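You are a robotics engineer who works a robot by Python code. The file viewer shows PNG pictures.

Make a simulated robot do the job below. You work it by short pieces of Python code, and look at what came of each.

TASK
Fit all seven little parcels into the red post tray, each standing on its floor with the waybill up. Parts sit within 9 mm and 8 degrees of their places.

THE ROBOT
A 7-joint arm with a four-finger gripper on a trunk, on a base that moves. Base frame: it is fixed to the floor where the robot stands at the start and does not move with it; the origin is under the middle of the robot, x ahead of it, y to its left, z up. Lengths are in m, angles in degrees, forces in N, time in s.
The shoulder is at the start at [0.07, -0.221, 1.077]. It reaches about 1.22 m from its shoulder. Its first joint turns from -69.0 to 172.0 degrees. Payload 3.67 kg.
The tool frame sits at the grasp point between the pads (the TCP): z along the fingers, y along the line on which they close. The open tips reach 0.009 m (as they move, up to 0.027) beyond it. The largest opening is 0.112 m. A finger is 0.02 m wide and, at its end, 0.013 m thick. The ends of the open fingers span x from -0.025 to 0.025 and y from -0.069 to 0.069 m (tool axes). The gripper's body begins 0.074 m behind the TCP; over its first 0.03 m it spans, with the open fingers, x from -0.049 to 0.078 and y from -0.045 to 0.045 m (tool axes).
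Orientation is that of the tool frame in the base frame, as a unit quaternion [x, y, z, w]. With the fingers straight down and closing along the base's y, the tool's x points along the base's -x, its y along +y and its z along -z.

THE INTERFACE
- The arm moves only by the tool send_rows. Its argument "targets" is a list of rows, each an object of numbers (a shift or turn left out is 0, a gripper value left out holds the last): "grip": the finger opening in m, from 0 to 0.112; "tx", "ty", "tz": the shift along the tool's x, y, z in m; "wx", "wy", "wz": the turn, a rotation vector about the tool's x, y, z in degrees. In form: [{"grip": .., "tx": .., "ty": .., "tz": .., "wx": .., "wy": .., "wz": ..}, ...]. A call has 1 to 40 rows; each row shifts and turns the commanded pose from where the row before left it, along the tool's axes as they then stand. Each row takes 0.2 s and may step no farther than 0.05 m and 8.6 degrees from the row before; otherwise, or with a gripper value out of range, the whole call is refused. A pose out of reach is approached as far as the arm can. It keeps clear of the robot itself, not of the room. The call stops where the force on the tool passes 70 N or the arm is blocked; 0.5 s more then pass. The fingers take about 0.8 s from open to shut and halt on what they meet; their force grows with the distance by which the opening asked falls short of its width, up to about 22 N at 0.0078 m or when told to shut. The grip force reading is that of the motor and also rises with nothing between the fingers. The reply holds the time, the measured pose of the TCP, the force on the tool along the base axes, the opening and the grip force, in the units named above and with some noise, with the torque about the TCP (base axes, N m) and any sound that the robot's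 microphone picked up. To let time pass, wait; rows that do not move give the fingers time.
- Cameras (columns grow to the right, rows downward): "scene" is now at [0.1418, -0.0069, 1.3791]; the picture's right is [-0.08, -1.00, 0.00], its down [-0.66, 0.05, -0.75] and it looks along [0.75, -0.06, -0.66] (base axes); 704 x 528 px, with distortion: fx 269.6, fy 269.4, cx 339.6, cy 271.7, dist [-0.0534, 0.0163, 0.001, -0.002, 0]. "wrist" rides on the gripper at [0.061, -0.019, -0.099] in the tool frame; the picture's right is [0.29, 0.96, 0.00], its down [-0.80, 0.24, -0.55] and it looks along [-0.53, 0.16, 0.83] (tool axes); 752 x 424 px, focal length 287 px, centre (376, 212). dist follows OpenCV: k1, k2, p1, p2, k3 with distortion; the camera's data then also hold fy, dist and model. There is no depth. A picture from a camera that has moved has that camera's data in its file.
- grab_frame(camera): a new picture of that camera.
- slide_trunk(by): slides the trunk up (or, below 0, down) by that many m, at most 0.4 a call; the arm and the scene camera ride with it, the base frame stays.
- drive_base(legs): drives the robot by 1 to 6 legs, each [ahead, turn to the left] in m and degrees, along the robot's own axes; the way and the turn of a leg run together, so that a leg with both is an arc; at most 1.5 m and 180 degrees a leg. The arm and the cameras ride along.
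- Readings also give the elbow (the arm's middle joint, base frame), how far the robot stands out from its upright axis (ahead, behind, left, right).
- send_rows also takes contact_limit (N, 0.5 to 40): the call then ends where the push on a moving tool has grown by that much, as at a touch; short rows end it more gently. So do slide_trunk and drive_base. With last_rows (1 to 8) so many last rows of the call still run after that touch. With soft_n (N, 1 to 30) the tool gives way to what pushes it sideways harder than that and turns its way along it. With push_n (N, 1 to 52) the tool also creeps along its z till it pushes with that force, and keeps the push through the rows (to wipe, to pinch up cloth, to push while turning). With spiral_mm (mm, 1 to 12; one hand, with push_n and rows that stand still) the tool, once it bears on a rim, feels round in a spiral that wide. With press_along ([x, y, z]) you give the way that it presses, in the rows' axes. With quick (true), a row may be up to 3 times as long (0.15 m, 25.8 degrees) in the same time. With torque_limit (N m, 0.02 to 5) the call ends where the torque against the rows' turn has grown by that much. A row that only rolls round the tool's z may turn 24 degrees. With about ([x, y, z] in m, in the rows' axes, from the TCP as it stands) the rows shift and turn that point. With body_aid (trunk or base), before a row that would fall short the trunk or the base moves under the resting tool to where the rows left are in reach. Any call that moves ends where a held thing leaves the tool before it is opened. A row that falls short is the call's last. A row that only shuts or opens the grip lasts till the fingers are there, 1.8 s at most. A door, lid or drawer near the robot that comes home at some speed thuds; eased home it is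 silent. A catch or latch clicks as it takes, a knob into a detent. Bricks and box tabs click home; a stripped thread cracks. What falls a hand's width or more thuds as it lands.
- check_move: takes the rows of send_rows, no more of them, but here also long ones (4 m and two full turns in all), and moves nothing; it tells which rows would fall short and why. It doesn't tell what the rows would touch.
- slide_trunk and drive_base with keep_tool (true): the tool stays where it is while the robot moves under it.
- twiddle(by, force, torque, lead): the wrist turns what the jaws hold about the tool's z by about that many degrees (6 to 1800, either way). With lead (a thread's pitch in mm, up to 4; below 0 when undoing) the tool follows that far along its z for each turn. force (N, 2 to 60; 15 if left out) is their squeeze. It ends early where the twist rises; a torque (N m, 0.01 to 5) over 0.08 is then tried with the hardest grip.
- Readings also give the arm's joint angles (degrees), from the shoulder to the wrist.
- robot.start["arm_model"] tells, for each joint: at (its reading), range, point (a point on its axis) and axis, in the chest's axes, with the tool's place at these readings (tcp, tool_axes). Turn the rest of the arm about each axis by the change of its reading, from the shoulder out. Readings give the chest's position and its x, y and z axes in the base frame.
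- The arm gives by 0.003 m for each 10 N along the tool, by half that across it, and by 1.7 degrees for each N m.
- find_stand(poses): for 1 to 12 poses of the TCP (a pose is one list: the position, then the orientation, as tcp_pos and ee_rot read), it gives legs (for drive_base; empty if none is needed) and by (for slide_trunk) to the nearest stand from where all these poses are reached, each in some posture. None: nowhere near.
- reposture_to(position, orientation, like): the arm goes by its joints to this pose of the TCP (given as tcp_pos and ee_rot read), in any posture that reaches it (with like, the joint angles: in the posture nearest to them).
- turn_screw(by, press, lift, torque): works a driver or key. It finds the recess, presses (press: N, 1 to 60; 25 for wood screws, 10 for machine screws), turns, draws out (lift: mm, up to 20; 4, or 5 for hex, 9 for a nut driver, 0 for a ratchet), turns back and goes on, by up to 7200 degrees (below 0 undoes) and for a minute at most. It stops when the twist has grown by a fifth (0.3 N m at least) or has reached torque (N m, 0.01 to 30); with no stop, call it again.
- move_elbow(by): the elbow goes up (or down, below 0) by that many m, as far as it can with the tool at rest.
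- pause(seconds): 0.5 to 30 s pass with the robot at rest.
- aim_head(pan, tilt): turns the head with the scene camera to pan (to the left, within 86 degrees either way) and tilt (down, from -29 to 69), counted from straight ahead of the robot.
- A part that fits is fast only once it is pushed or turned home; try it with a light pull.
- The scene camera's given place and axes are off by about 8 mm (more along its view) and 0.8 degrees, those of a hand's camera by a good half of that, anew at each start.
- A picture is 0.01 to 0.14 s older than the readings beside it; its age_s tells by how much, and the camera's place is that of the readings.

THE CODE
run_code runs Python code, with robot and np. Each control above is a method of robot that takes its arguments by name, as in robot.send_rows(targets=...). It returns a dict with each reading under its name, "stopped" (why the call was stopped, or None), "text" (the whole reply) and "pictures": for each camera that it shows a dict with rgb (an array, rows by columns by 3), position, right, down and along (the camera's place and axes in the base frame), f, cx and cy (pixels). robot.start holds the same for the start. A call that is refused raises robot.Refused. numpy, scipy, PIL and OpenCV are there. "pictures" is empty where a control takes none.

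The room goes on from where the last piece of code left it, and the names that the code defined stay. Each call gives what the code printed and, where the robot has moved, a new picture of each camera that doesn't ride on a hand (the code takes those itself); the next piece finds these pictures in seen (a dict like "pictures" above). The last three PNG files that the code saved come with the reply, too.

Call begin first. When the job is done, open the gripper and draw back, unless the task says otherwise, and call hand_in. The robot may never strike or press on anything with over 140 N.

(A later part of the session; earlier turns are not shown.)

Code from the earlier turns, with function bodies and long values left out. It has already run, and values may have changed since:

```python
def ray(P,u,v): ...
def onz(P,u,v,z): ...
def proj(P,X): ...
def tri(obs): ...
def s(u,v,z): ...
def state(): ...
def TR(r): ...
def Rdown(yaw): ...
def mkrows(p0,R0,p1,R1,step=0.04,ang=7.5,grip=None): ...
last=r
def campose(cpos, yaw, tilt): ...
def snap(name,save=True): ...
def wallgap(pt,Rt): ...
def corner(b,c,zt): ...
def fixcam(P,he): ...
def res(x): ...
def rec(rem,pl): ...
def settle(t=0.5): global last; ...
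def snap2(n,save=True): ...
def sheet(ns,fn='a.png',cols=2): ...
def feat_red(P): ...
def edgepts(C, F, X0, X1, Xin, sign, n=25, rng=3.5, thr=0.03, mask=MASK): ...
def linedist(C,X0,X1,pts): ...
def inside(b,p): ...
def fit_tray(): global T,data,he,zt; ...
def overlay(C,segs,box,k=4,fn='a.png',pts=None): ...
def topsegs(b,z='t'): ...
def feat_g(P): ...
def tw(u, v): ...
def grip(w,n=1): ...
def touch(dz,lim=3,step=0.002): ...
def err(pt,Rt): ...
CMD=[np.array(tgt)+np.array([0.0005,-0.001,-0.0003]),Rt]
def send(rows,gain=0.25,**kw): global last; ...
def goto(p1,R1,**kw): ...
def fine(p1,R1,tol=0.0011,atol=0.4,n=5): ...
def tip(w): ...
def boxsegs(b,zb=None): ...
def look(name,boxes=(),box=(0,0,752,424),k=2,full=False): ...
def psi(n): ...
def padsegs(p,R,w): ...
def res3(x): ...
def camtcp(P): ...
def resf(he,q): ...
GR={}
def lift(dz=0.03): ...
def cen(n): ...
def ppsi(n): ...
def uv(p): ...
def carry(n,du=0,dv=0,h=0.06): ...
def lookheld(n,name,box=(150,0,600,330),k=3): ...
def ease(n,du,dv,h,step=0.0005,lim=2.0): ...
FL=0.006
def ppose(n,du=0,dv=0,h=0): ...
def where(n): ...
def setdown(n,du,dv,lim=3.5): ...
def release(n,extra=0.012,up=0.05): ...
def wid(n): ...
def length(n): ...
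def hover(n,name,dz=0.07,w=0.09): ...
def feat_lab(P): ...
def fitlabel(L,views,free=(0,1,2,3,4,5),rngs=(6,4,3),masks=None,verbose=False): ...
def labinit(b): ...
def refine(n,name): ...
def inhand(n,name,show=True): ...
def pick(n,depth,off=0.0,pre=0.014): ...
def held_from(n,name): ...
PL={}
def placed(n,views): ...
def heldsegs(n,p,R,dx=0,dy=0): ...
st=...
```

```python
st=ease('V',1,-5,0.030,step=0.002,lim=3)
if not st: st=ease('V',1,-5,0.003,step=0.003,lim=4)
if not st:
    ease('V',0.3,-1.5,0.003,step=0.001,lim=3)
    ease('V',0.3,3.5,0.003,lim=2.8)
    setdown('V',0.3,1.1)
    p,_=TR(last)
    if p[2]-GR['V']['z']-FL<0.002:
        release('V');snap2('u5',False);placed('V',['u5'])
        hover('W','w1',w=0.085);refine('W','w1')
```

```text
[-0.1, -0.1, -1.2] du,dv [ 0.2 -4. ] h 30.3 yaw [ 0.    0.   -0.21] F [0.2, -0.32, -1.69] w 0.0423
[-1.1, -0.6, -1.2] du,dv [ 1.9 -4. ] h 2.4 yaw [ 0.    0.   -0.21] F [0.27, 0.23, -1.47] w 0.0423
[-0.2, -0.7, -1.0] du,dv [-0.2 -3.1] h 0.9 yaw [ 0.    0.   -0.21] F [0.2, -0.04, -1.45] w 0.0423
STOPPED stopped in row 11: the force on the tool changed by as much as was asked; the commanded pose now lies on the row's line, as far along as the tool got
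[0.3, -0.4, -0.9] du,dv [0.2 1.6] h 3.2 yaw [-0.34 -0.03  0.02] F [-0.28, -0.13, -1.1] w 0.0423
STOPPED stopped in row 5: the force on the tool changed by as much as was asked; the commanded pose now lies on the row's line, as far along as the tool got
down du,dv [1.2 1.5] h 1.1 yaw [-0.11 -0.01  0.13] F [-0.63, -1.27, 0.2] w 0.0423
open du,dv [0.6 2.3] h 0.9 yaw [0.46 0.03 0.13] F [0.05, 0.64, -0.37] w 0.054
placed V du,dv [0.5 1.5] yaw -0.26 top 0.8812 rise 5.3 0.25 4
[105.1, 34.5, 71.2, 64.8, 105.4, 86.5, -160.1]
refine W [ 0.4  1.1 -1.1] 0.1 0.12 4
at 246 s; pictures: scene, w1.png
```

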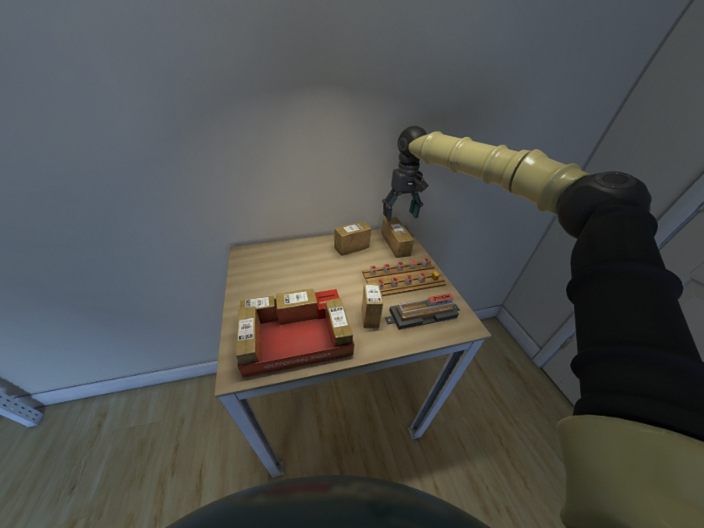

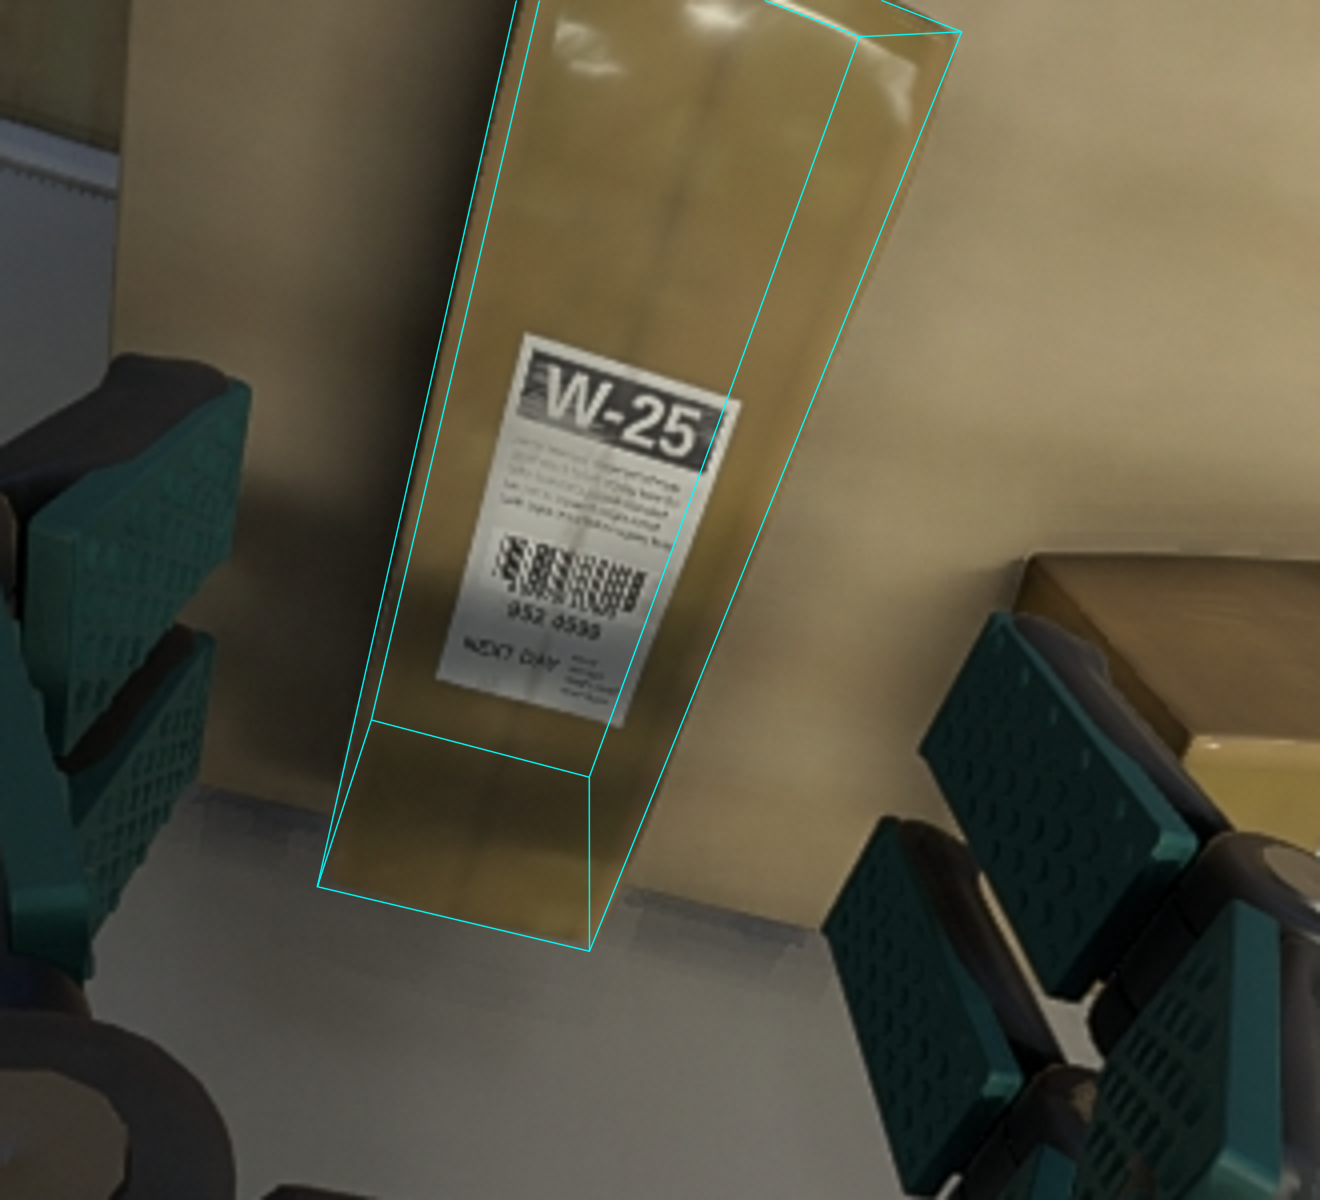

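```python
if pick('W',0.021):
    lift(); d=inhand('W','w2'); GR['W']['off']=-d[0]
    print(robot.check_move(targets=mkrows(*CMD,np.r_[CMD[0][:2],GR['W']['z']+0.12],CMD[1])+mkrows(np.r_[CMD[0][:2],GR['W']['z']+0.12],CMD[1],*ppose('W',6,0,0.117)))['text'])
    carry('W',6,0,0.08)
    print(last['joint angles']); inhand('W','w3',False); lookheld('W','w3');
```

```text
at (array([-0.2, -0.5, -0.2]), array([-0.23, -0.02, -0.08])) [0.6, 0.0, 0.2]
grip 0.0577 22.0 [0.14, 0.04, 0.45] (array([-1.3,  0.2, -0.7]), array([-0.1 , -0.24,  0.03]))
lifted 0.0577 22.1 [0.51, -0.01, -1.71] [0.0, -0.01, 0.02]
in hand W [-0.5 -0.2  3.9] yaw 0.05 depth 19.9 0.21 4
every row is in reach
du,dv [ 5.1 -0.2] h 80.6 yaw [0.16 0.01 0.38] F [0.17, -0.29, -1.86] w 0.0577
[124.7, 24.0, 68.3, 124.7, 114.0, 68.2, -9.0]
in hand W [-0.5 -0.2  4. ] yaw 0.02 depth 19.8 0.17 4
at 262 s; pictures: scene, w2.png, w3.png
```

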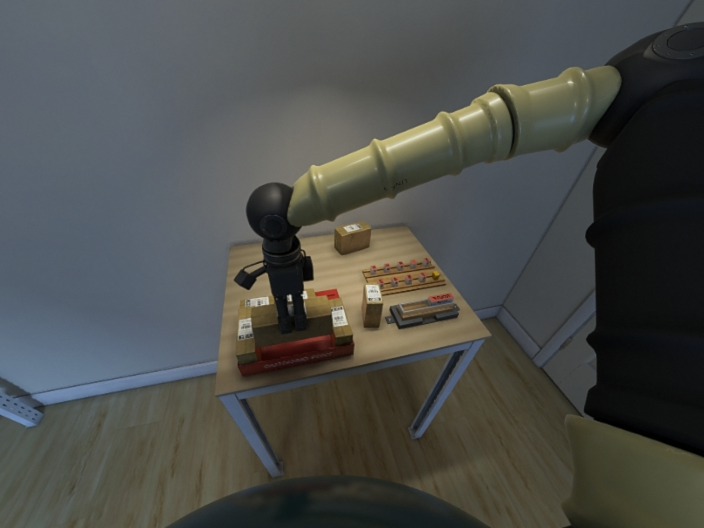

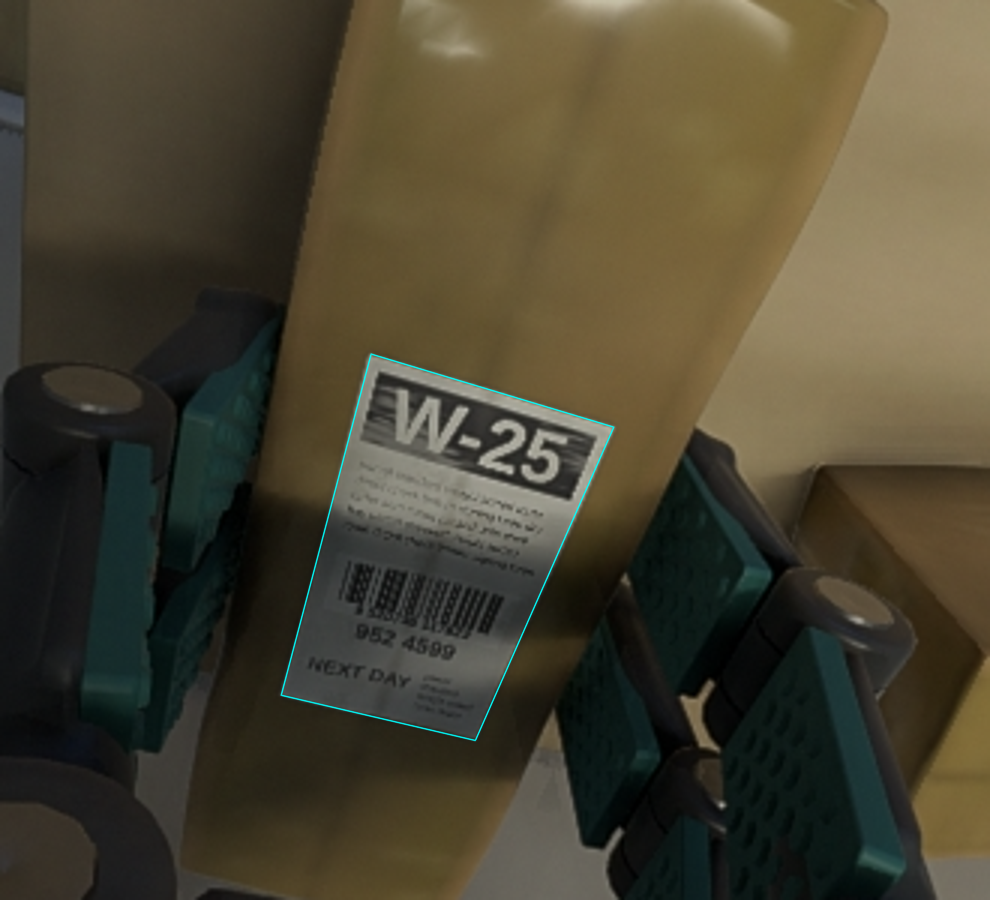

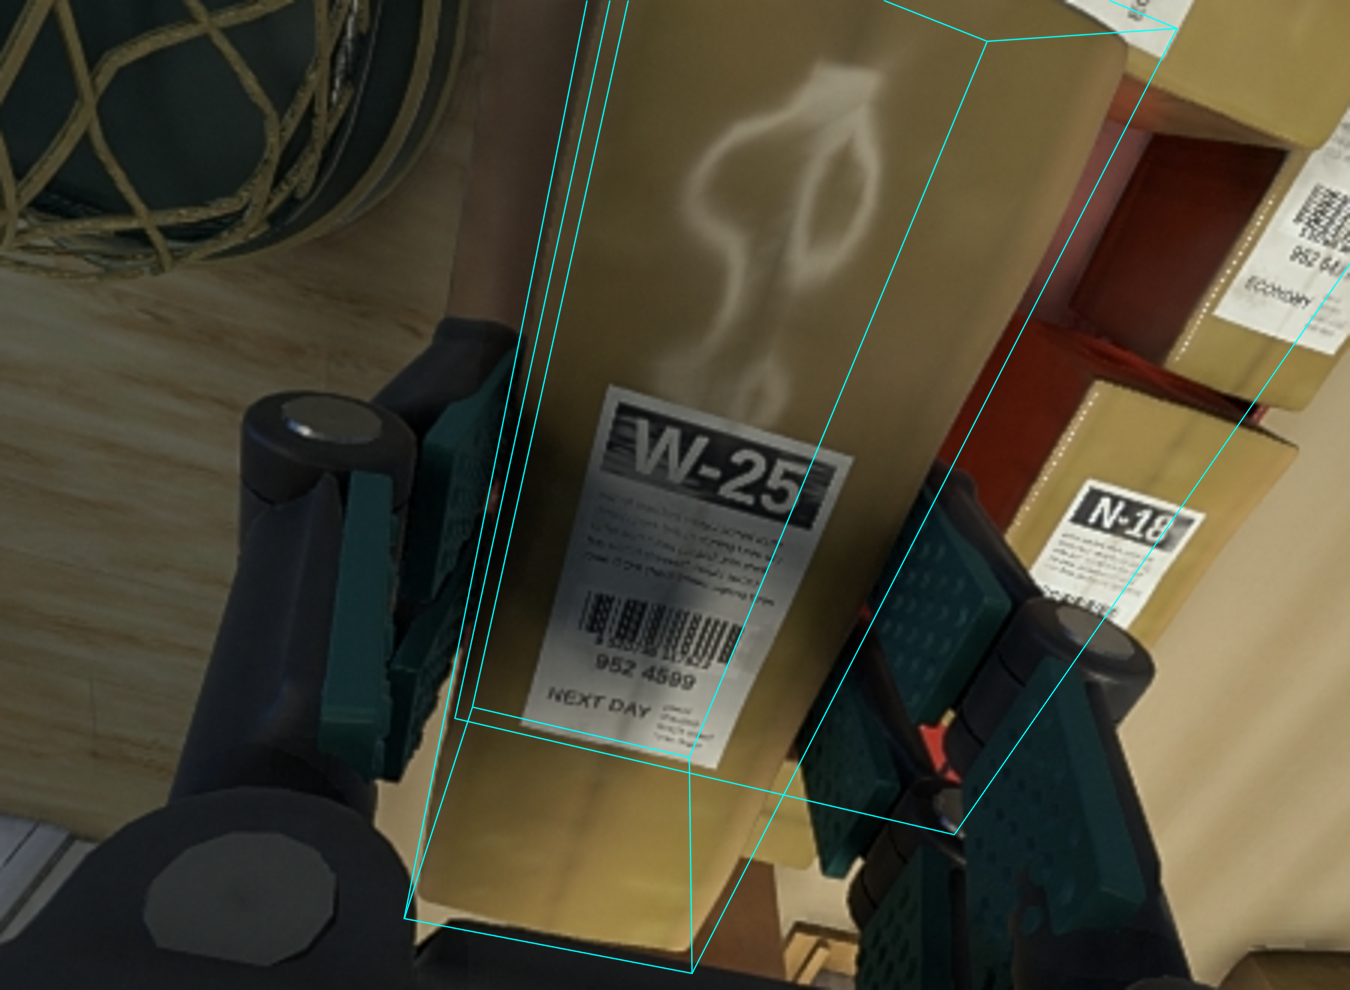

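```python
st=ease('W',6,0,0.055,step=0.002,lim=3)
if not st: st=ease('W',6,0,0.003,step=0.003,lim=3.5)
if not st:
    ease('W',1.5,0,0.003,step=0.001,lim=3)
    ease('W',-3.5,0,0.003,lim=2.8)
    setdown('W',-1.2,0)
    p,_=TR(last)
    if p[2]-GR['W']['z']-FL<0.002:
        release('W');snap2('w5',False);placed('W',['w5'])
        goto(CMD[0]+[0,0,0.04],CMD[1])
        pt,Rt=campose([0.565,0.06,1.13],8.7,16)
        goto(pt,Rt,grip=0.112);look('c7',[PL[k] for k in PL],box=(200,0,560,260),k=4)
        for k in list(PL): placed(k,['c7'])
```

```text
[0.5, -0.9, -2.2] du,dv [5.3 0.7] h 55.5 yaw [ 0.16  0.01 -0.19] F [-0.34, -0.16, -1.71] w 0.0577
[0.0, -0.1, -2.4] du,dv [ 5.7 -1.7] h 5.2 yaw [ 0.15  0.17 -0.19] F [0.04, -0.31, -1.72] w 0.0577
[-0.5, -0.1, -2.0] du,dv [1.3 1.4] h 3.7 yaw [ 0.15  0.17 -0.19] F [-0.15, -0.3, -1.85] w 0.0577
STOPPED stopped in row 8: the force on the tool changed by as much as was asked; the commanded pose now lies on the row's line, as far along as the tool got
[-0.8, 0.5, -0.7] du,dv [-0.9  0.2] h 3.7 yaw [ 0.24  0.1  -0.03] F [-0.13, 0.27, -1.96] w 0.0577
STOPPED stopped in row 5: the force on the tool changed by as much as was asked; the commanded pose now lies on the row's line, as far along as the tool got
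down du,dv [-1.8  0.6] h 0.4 yaw [ 0.24  0.1  -0.03] F [-0.18, -0.18, -1.58] w 0.0577
open du,dv [-0.7  0.5] h -0.6 yaw [ 0.24  0.1  -0.03] F [0.28, -0.25, -0.01] w 0.0693
placed W du,dv [-2.2  0.4] yaw 0.24 top 0.8745 rise 4.9 0.12 4
placed G du,dv [1.2 2.8] yaw 0.04 top 0.8632 rise 3.3 0.17 3
placed N du,dv [0.6 1. ] yaw 0.41 top 0.8718 rise 7.6 0.11 4
placed E du,dv [-1.3 -2.4] yaw -0.63 top 0.8729 rise 1.0 0.14 3
placed V du,dv [0.  1.7] yaw -0.51 top 0.8833 rise 7.4 0.17 4
placed W du,dv [-0.9  1.3] yaw 0.1 top 0.8766 rise 7.0 0.21 4
at 285 s; pictures: scene, c7.png
```

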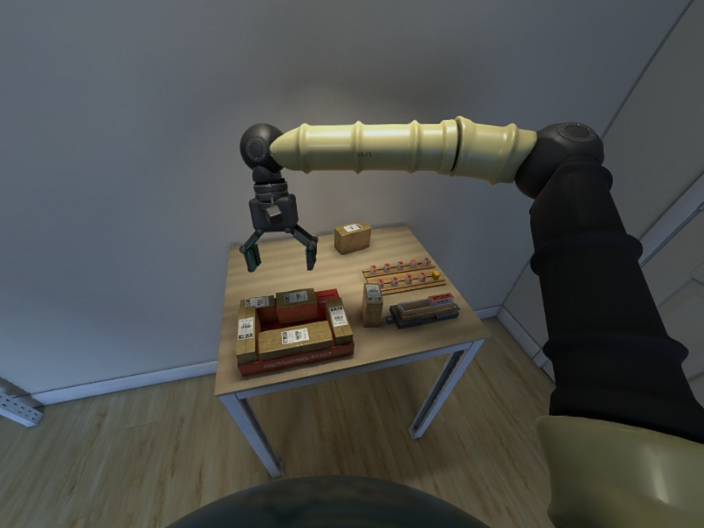

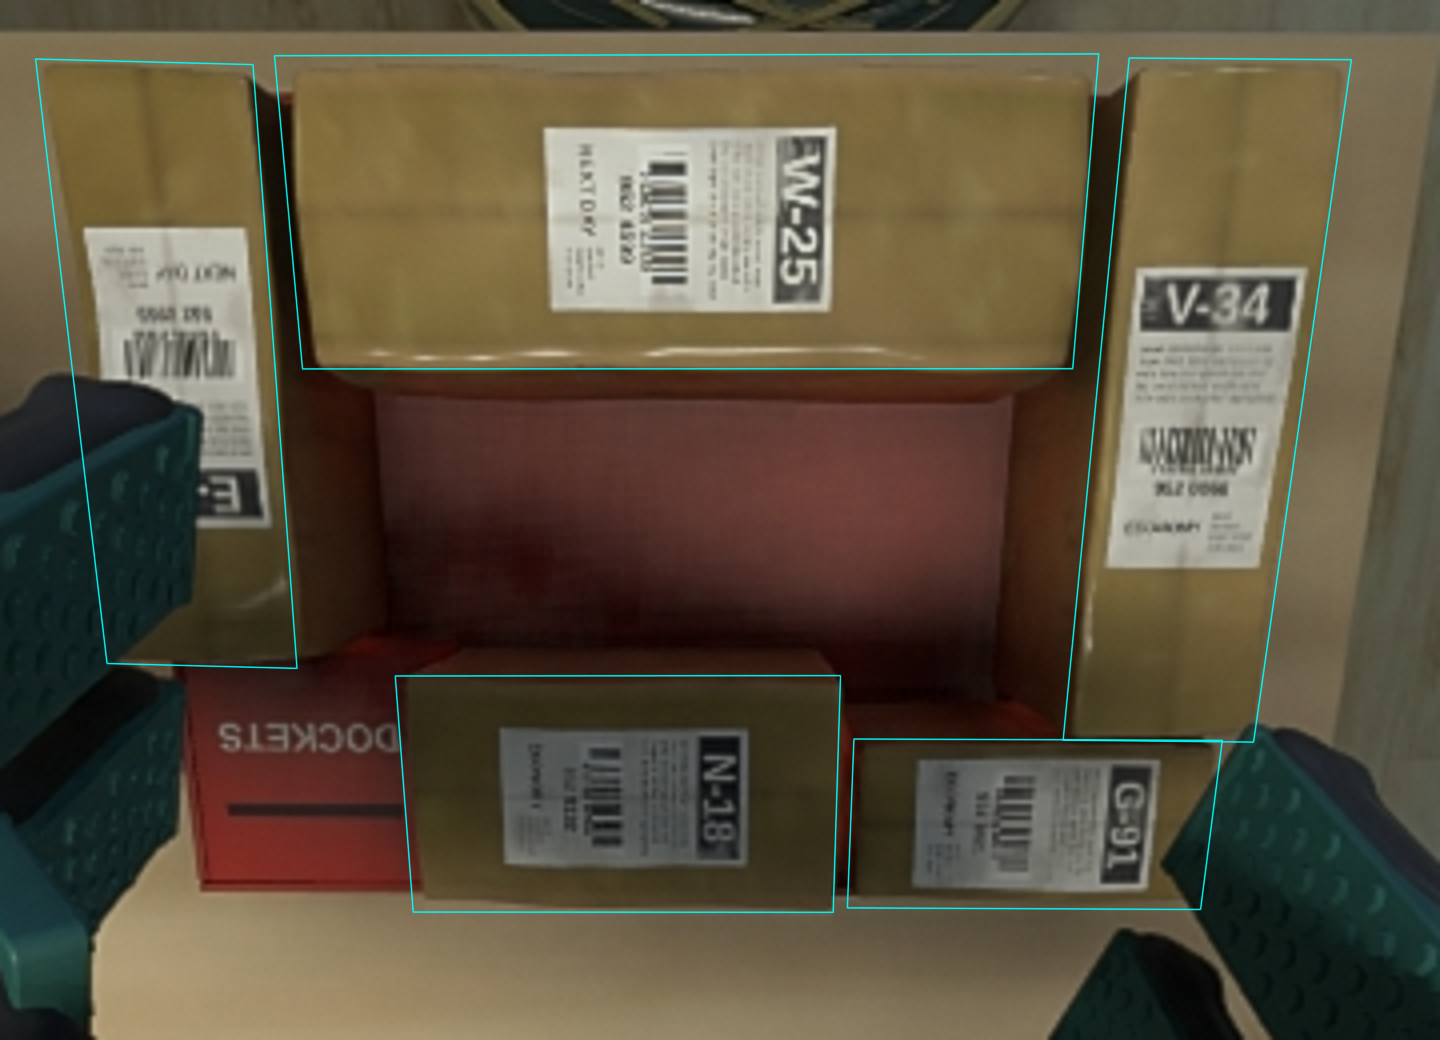

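```python
goto(np.r_[CMD[0][:2],1.0],Rdown(0),grip=0.07)
hover('S','s1',w=0.07);refine('S','s1')
if pick('S',0.014):
    lift(); d=inhand('S','s2'); GR['S']['off']=-d[0]
    carry('S',0,0.8,0.082)
    print(last['joint angles']); inhand('S','s3',False); lookheld('S','s3');
```

```text
[112.2, 48.1, 77.8, 121.4, 104.7, 86.6, -105.7]
refine S [ 1.8  0.  -1.5] 0.59 0.26 4
at (array([-0.9,  0.5, -0.3]), array([ 0.23, -0.12, -0.09])) [0.2, -0.1, -0.1]
grip 0.0422 21.6 [0.1, 0.0, 0.32] (array([ 0.7,  0.6, -0.9]), array([-0.23, -0.11,  0.02]))
lifted 0.0422 22.4 [-0.19, -0.06, -1.22] [0.0, -0.02, 0.0]
in hand S [ 0.6  0.  10.7] yaw 0.75 depth 14.5 0.39 4
du,dv [0.2 0.7] h 81.4 yaw [-0.14  0.33 -0.32] F [0.41, -0.11, -0.68] w 0.0422
[112.1, 19.2, 83.1, 112.2, 109.9, 83.0, -97.9]
in hand S [ 0.5  0.1 10.7] yaw 0.77 depth 14.4 0.39 4
at 303 s; pictures: scene, s1.png, s2.png, s3.png
```

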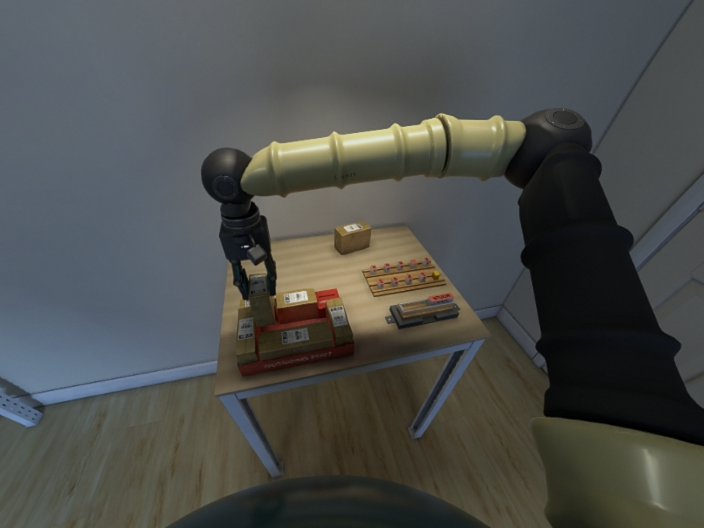

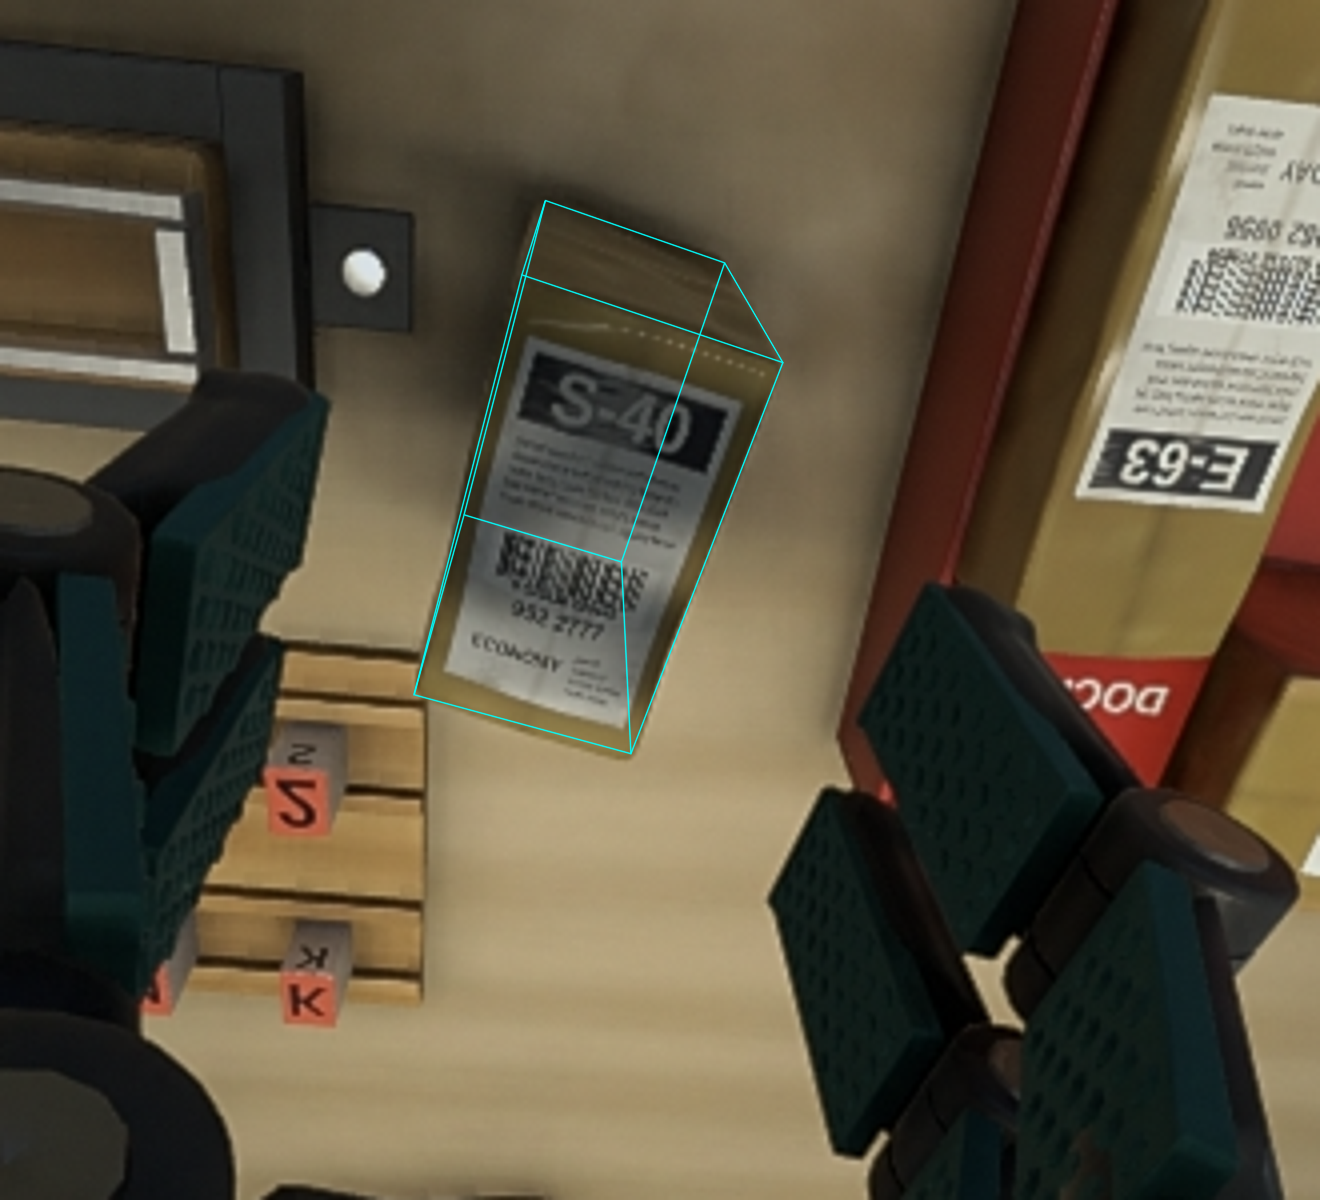

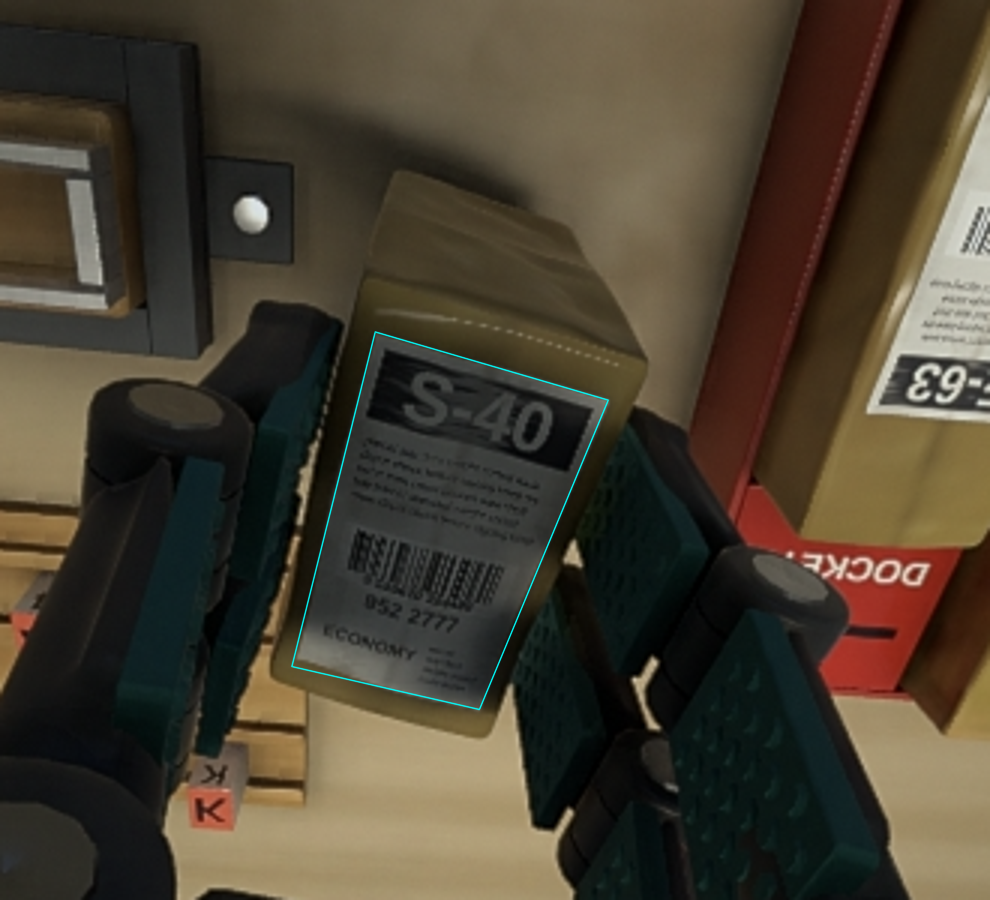

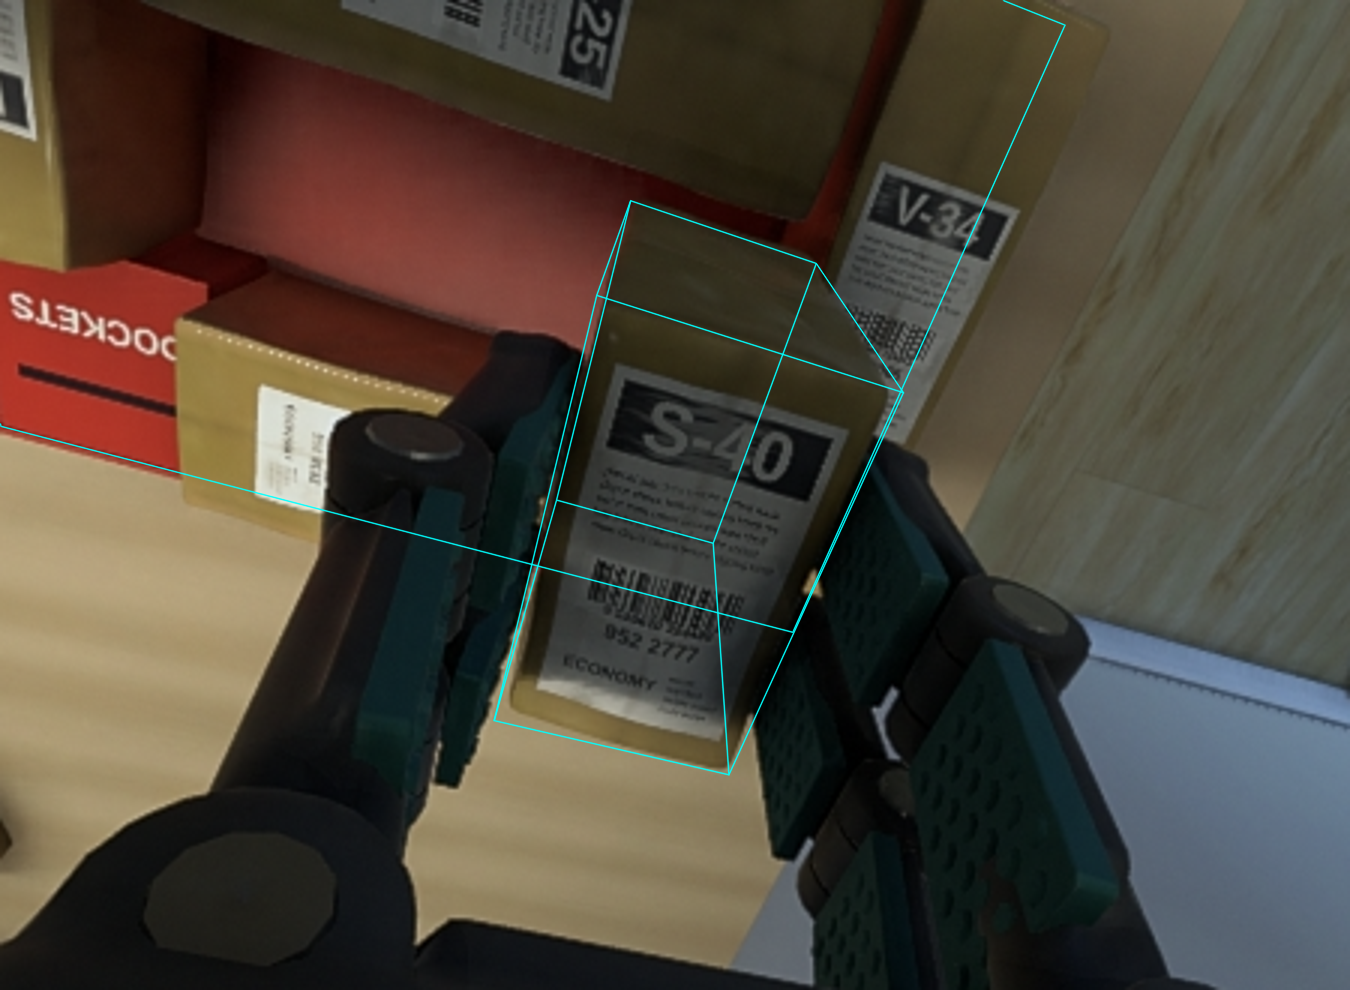

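```python
st=ease('S',0,0.8,0.048,step=0.002,lim=3)
if not st: st=ease('S',0,1.0,0.003,step=0.003,lim=3.5)
if not st:
    ease('S',0,2.0,0.002,lim=2.8)
    setdown('S',0,2.0)
    p,_=TR(last)
    if p[2]-GR['S']['z']-FL<0.002:
        release('S');snap2('s5',False);placed('S',['s5'])
        hover('A','a1',w=0.08);refine('A','a1')
```

```text
[0.4, -0.5, -0.7] du,dv [2.3 0.9] h 47.0 yaw [-0.14  0.33 -0.32] F [-0.07, 0.03, -1.17] w 0.0422
[0.3, -0.5, -0.7] du,dv [1.8 1. ] h 1.8 yaw [-0.21 -0.25  0.25] F [0.15, 0.06, -0.93] w 0.0422
[-0.4, 0.1, -0.9] du,dv [0.5 2.1] h 2.1 yaw [-0.21 -0.25  0.25] F [-0.15, -0.17, -0.65] w 0.0422
STOPPED stopped in row 5: the force on the tool changed by as much as was asked; the commanded pose now lies on the row's line, as far along as the tool got
down du,dv [0.2 2.3] h -0.2 yaw [-0.22 -0.13  0.25] F [-0.21, 0.57, 0.13] w 0.0422
open du,dv [0.1 2.4] h -0.6 yaw [ 0.01 -0.11  0.36] F [0.13, 0.82, 0.02] w 0.054
placed S du,dv [0.2 3. ] yaw 0.9 top 0.8988 rise 4.5 0.25 4
[107.0, 25.0, 70.3, 67.7, 109.2, 84.7, -72.9]
refine A [-0.6 -0.5 -0.2] -0.22 0.14 4
at 324 s; pictures: scene, a1.png
```

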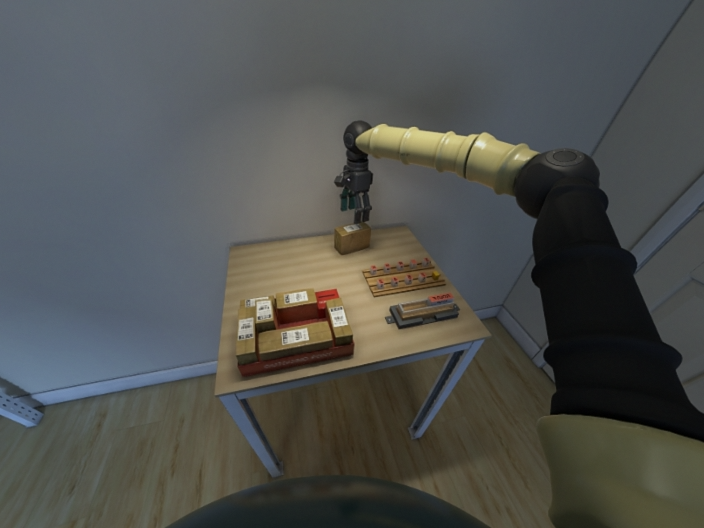

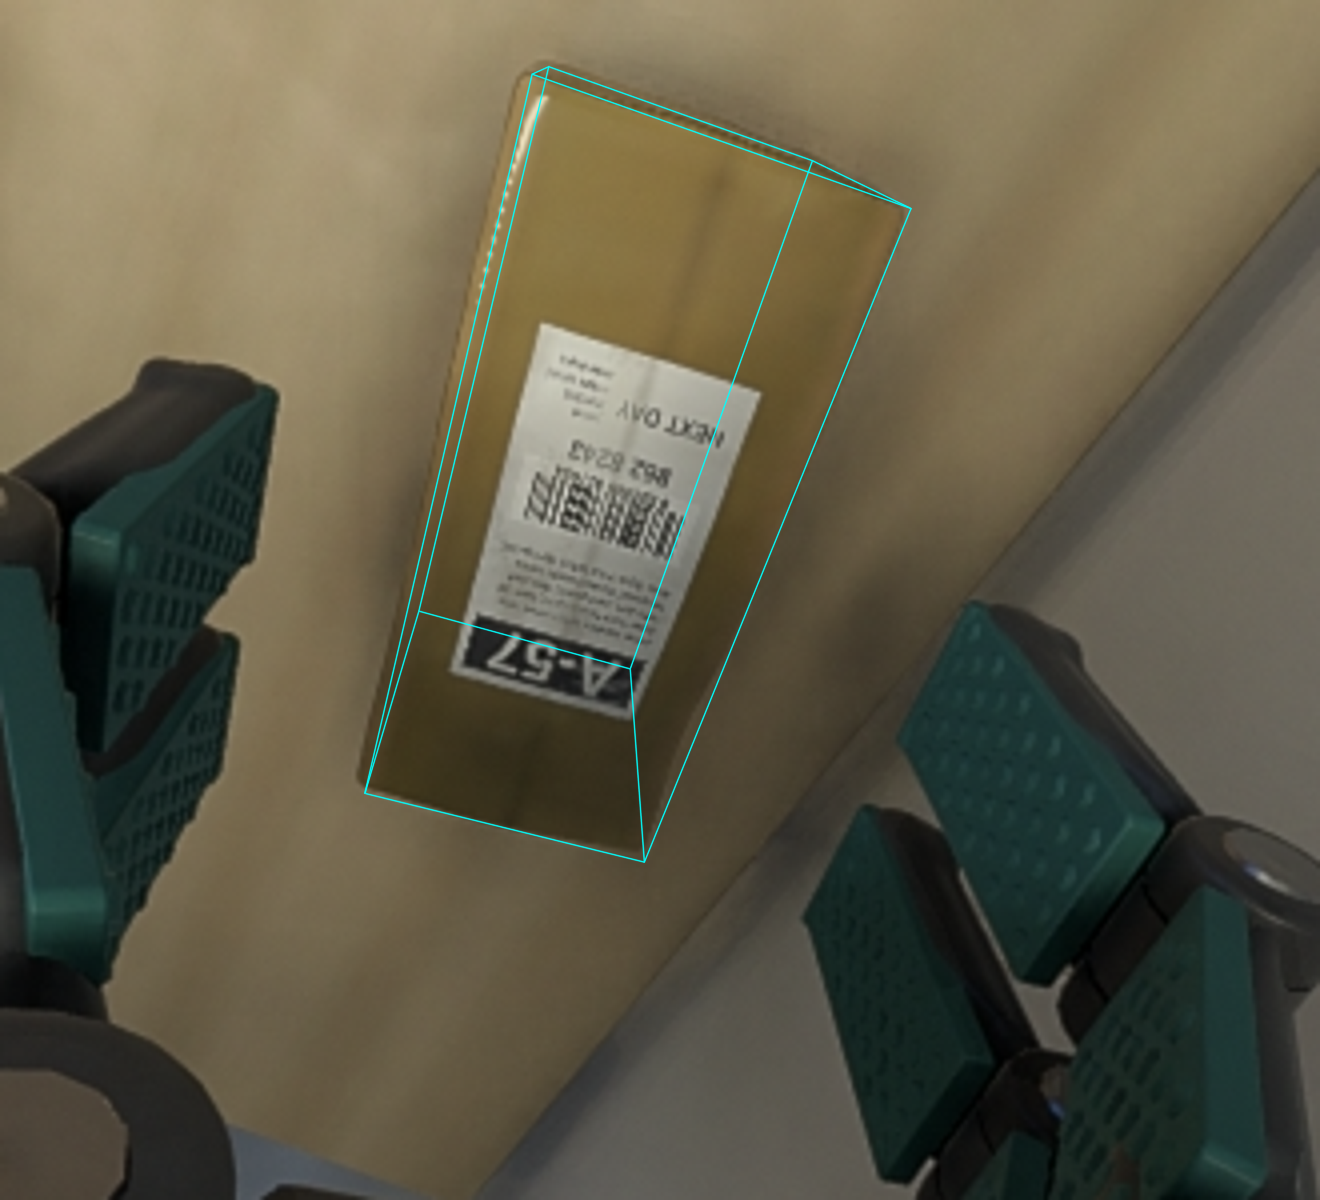

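```python
if pick('A',0.012):
    lift(); d=inhand('A','a2'); GR['A']['off']=-d[0]
    carry('A',-0.3,0.5,0.10)
    print(last['joint angles']); inhand('A','a3',False); lookheld('A','a3');
```

```text
at (array([-0.2, -0.2,  0.4]), array([-0.19,  0.13, -0.04])) [0.8, 0.5, -0.3]
grip 0.0574 22.3 [0.13, -0.17, 1.0] (array([ 0. , -1.1, -0.5]), array([-0.13,  0.22, -0.04]))
lifted 0.0574 21.9 [0.08, 0.11, -1.34] [0.01, 0.01, -0.03]
in hand A [ 0.4  0.1 12.2] yaw 0.01 depth 11.6 0.21 4
du,dv [-0.7  0.1] h 100.8 yaw [ 0.07  0.09 -0.1 ] F [-0.28, 0.1, -1.61] w 0.0574
[121.3, 27.4, 73.9, 117.5, 114.7, 77.2, -15.3]
in hand A [ 0.4  0.1 12.3] yaw -0.04 depth 11.6 0.21 4
at 338 s; pictures: scene, a2.png, a3.png
```

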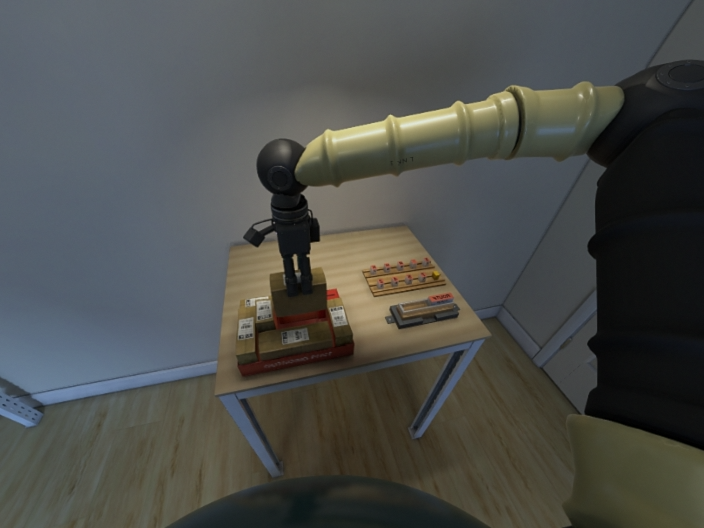

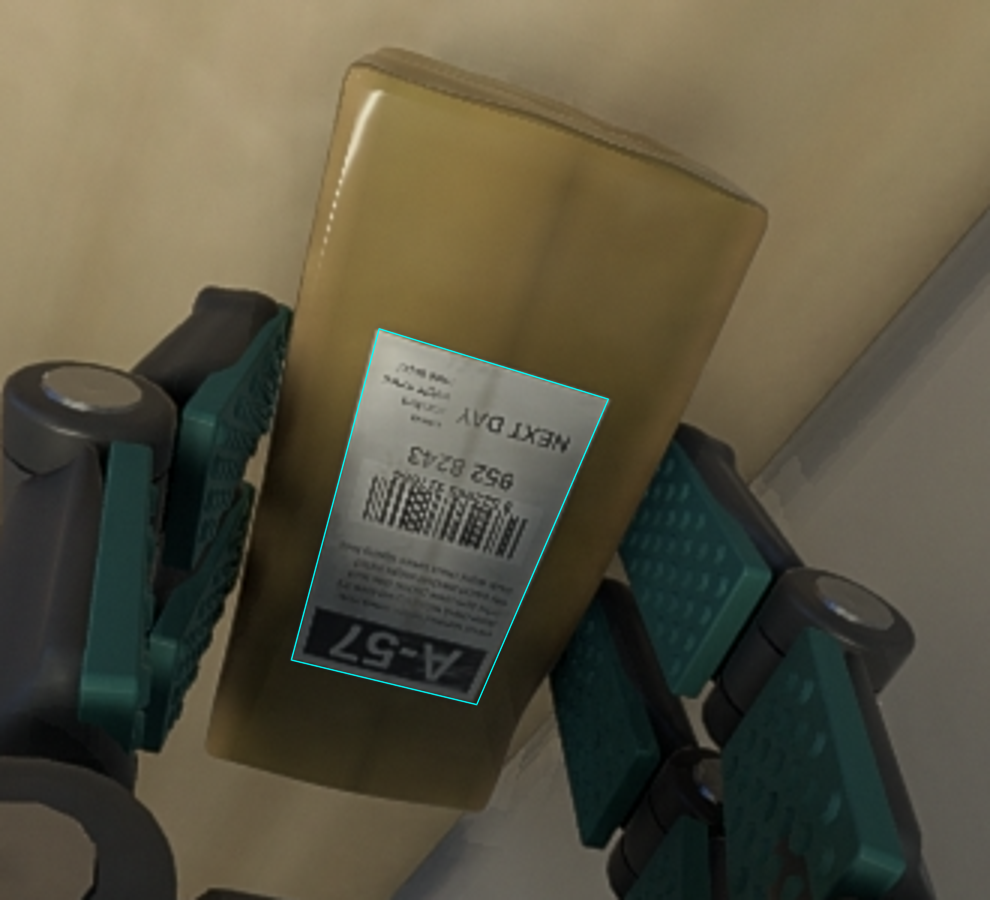

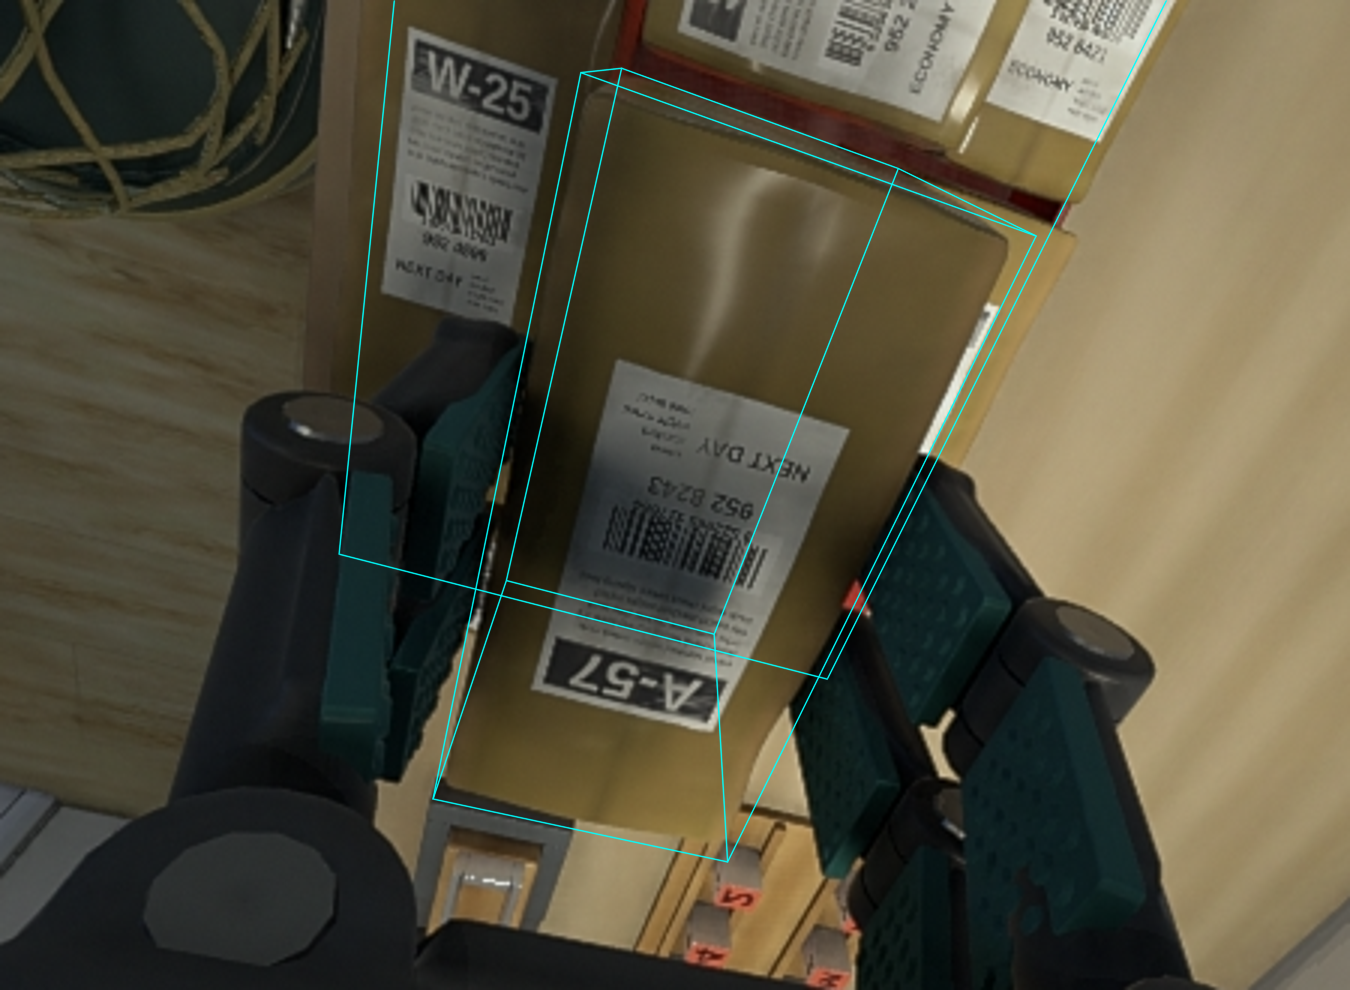

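```python
st=ease('A',-0.7,0.5,0.052,step=0.002,lim=3)
if not st: st=ease('A',-1.1,0.3,0.028,step=0.002,lim=3)
if not st: st=ease('A',-1.0,0.3,0.003,step=0.003,lim=3.5)
if not st:
    setdown('A',-0.8,0.3)
    p,_=TR(last)
    if p[2]-GR['A']['z']-FL<0.002:
        release('A');snap2('a5',False);placed('A',['a5'])
        goto(CMD[0]+[0,0,0.04],CMD[1])
        pt,Rt=campose([0.575,0.04,1.17],8.7,14)
        goto(pt,Rt,grip=0.112);look('c8',[],box=(210,0,550,250),k=4)
```

```text
[0.1, -0.8, -1.8] du,dv [0.4 1. ] h 52.1 yaw [ 0.07  0.09 -0.1 ] F [0.02, -0.41, -1.67] w 0.0574
[0.5, 0.1, -2.1] du,dv [0.4 0.6] h 29.1 yaw [ 0.07  0.09 -0.1 ] F [0.02, -0.27, -1.55] w 0.0574
[-0.2, 0.3, -2.0] du,dv [-1.5 -0.1] h 2.6 yaw [ 0.07  0.09 -0.03] F [-0.01, 0.28, -1.31] w 0.0574
STOPPED stopped in row 5: the force on the tool changed by as much as was asked; the commanded pose now lies on the row's line, as far along as the tool got
down du,dv [-0.9 -0.2] h -0.7 yaw [ 0.07  0.09 -0.03] F [-0.02, -0.19, -1.33] w 0.0574
open du,dv [-1.   0.3] h -1.0 yaw [ 0.07  0.09 -0.03] F [0.0, 0.04, 0.11] w 0.0691
placed A du,dv [ 0.3 -0.6] yaw 0.05 top 0.8899 rise 4.3 0.14 4
at 361 s; pictures: scene, c8.png
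```

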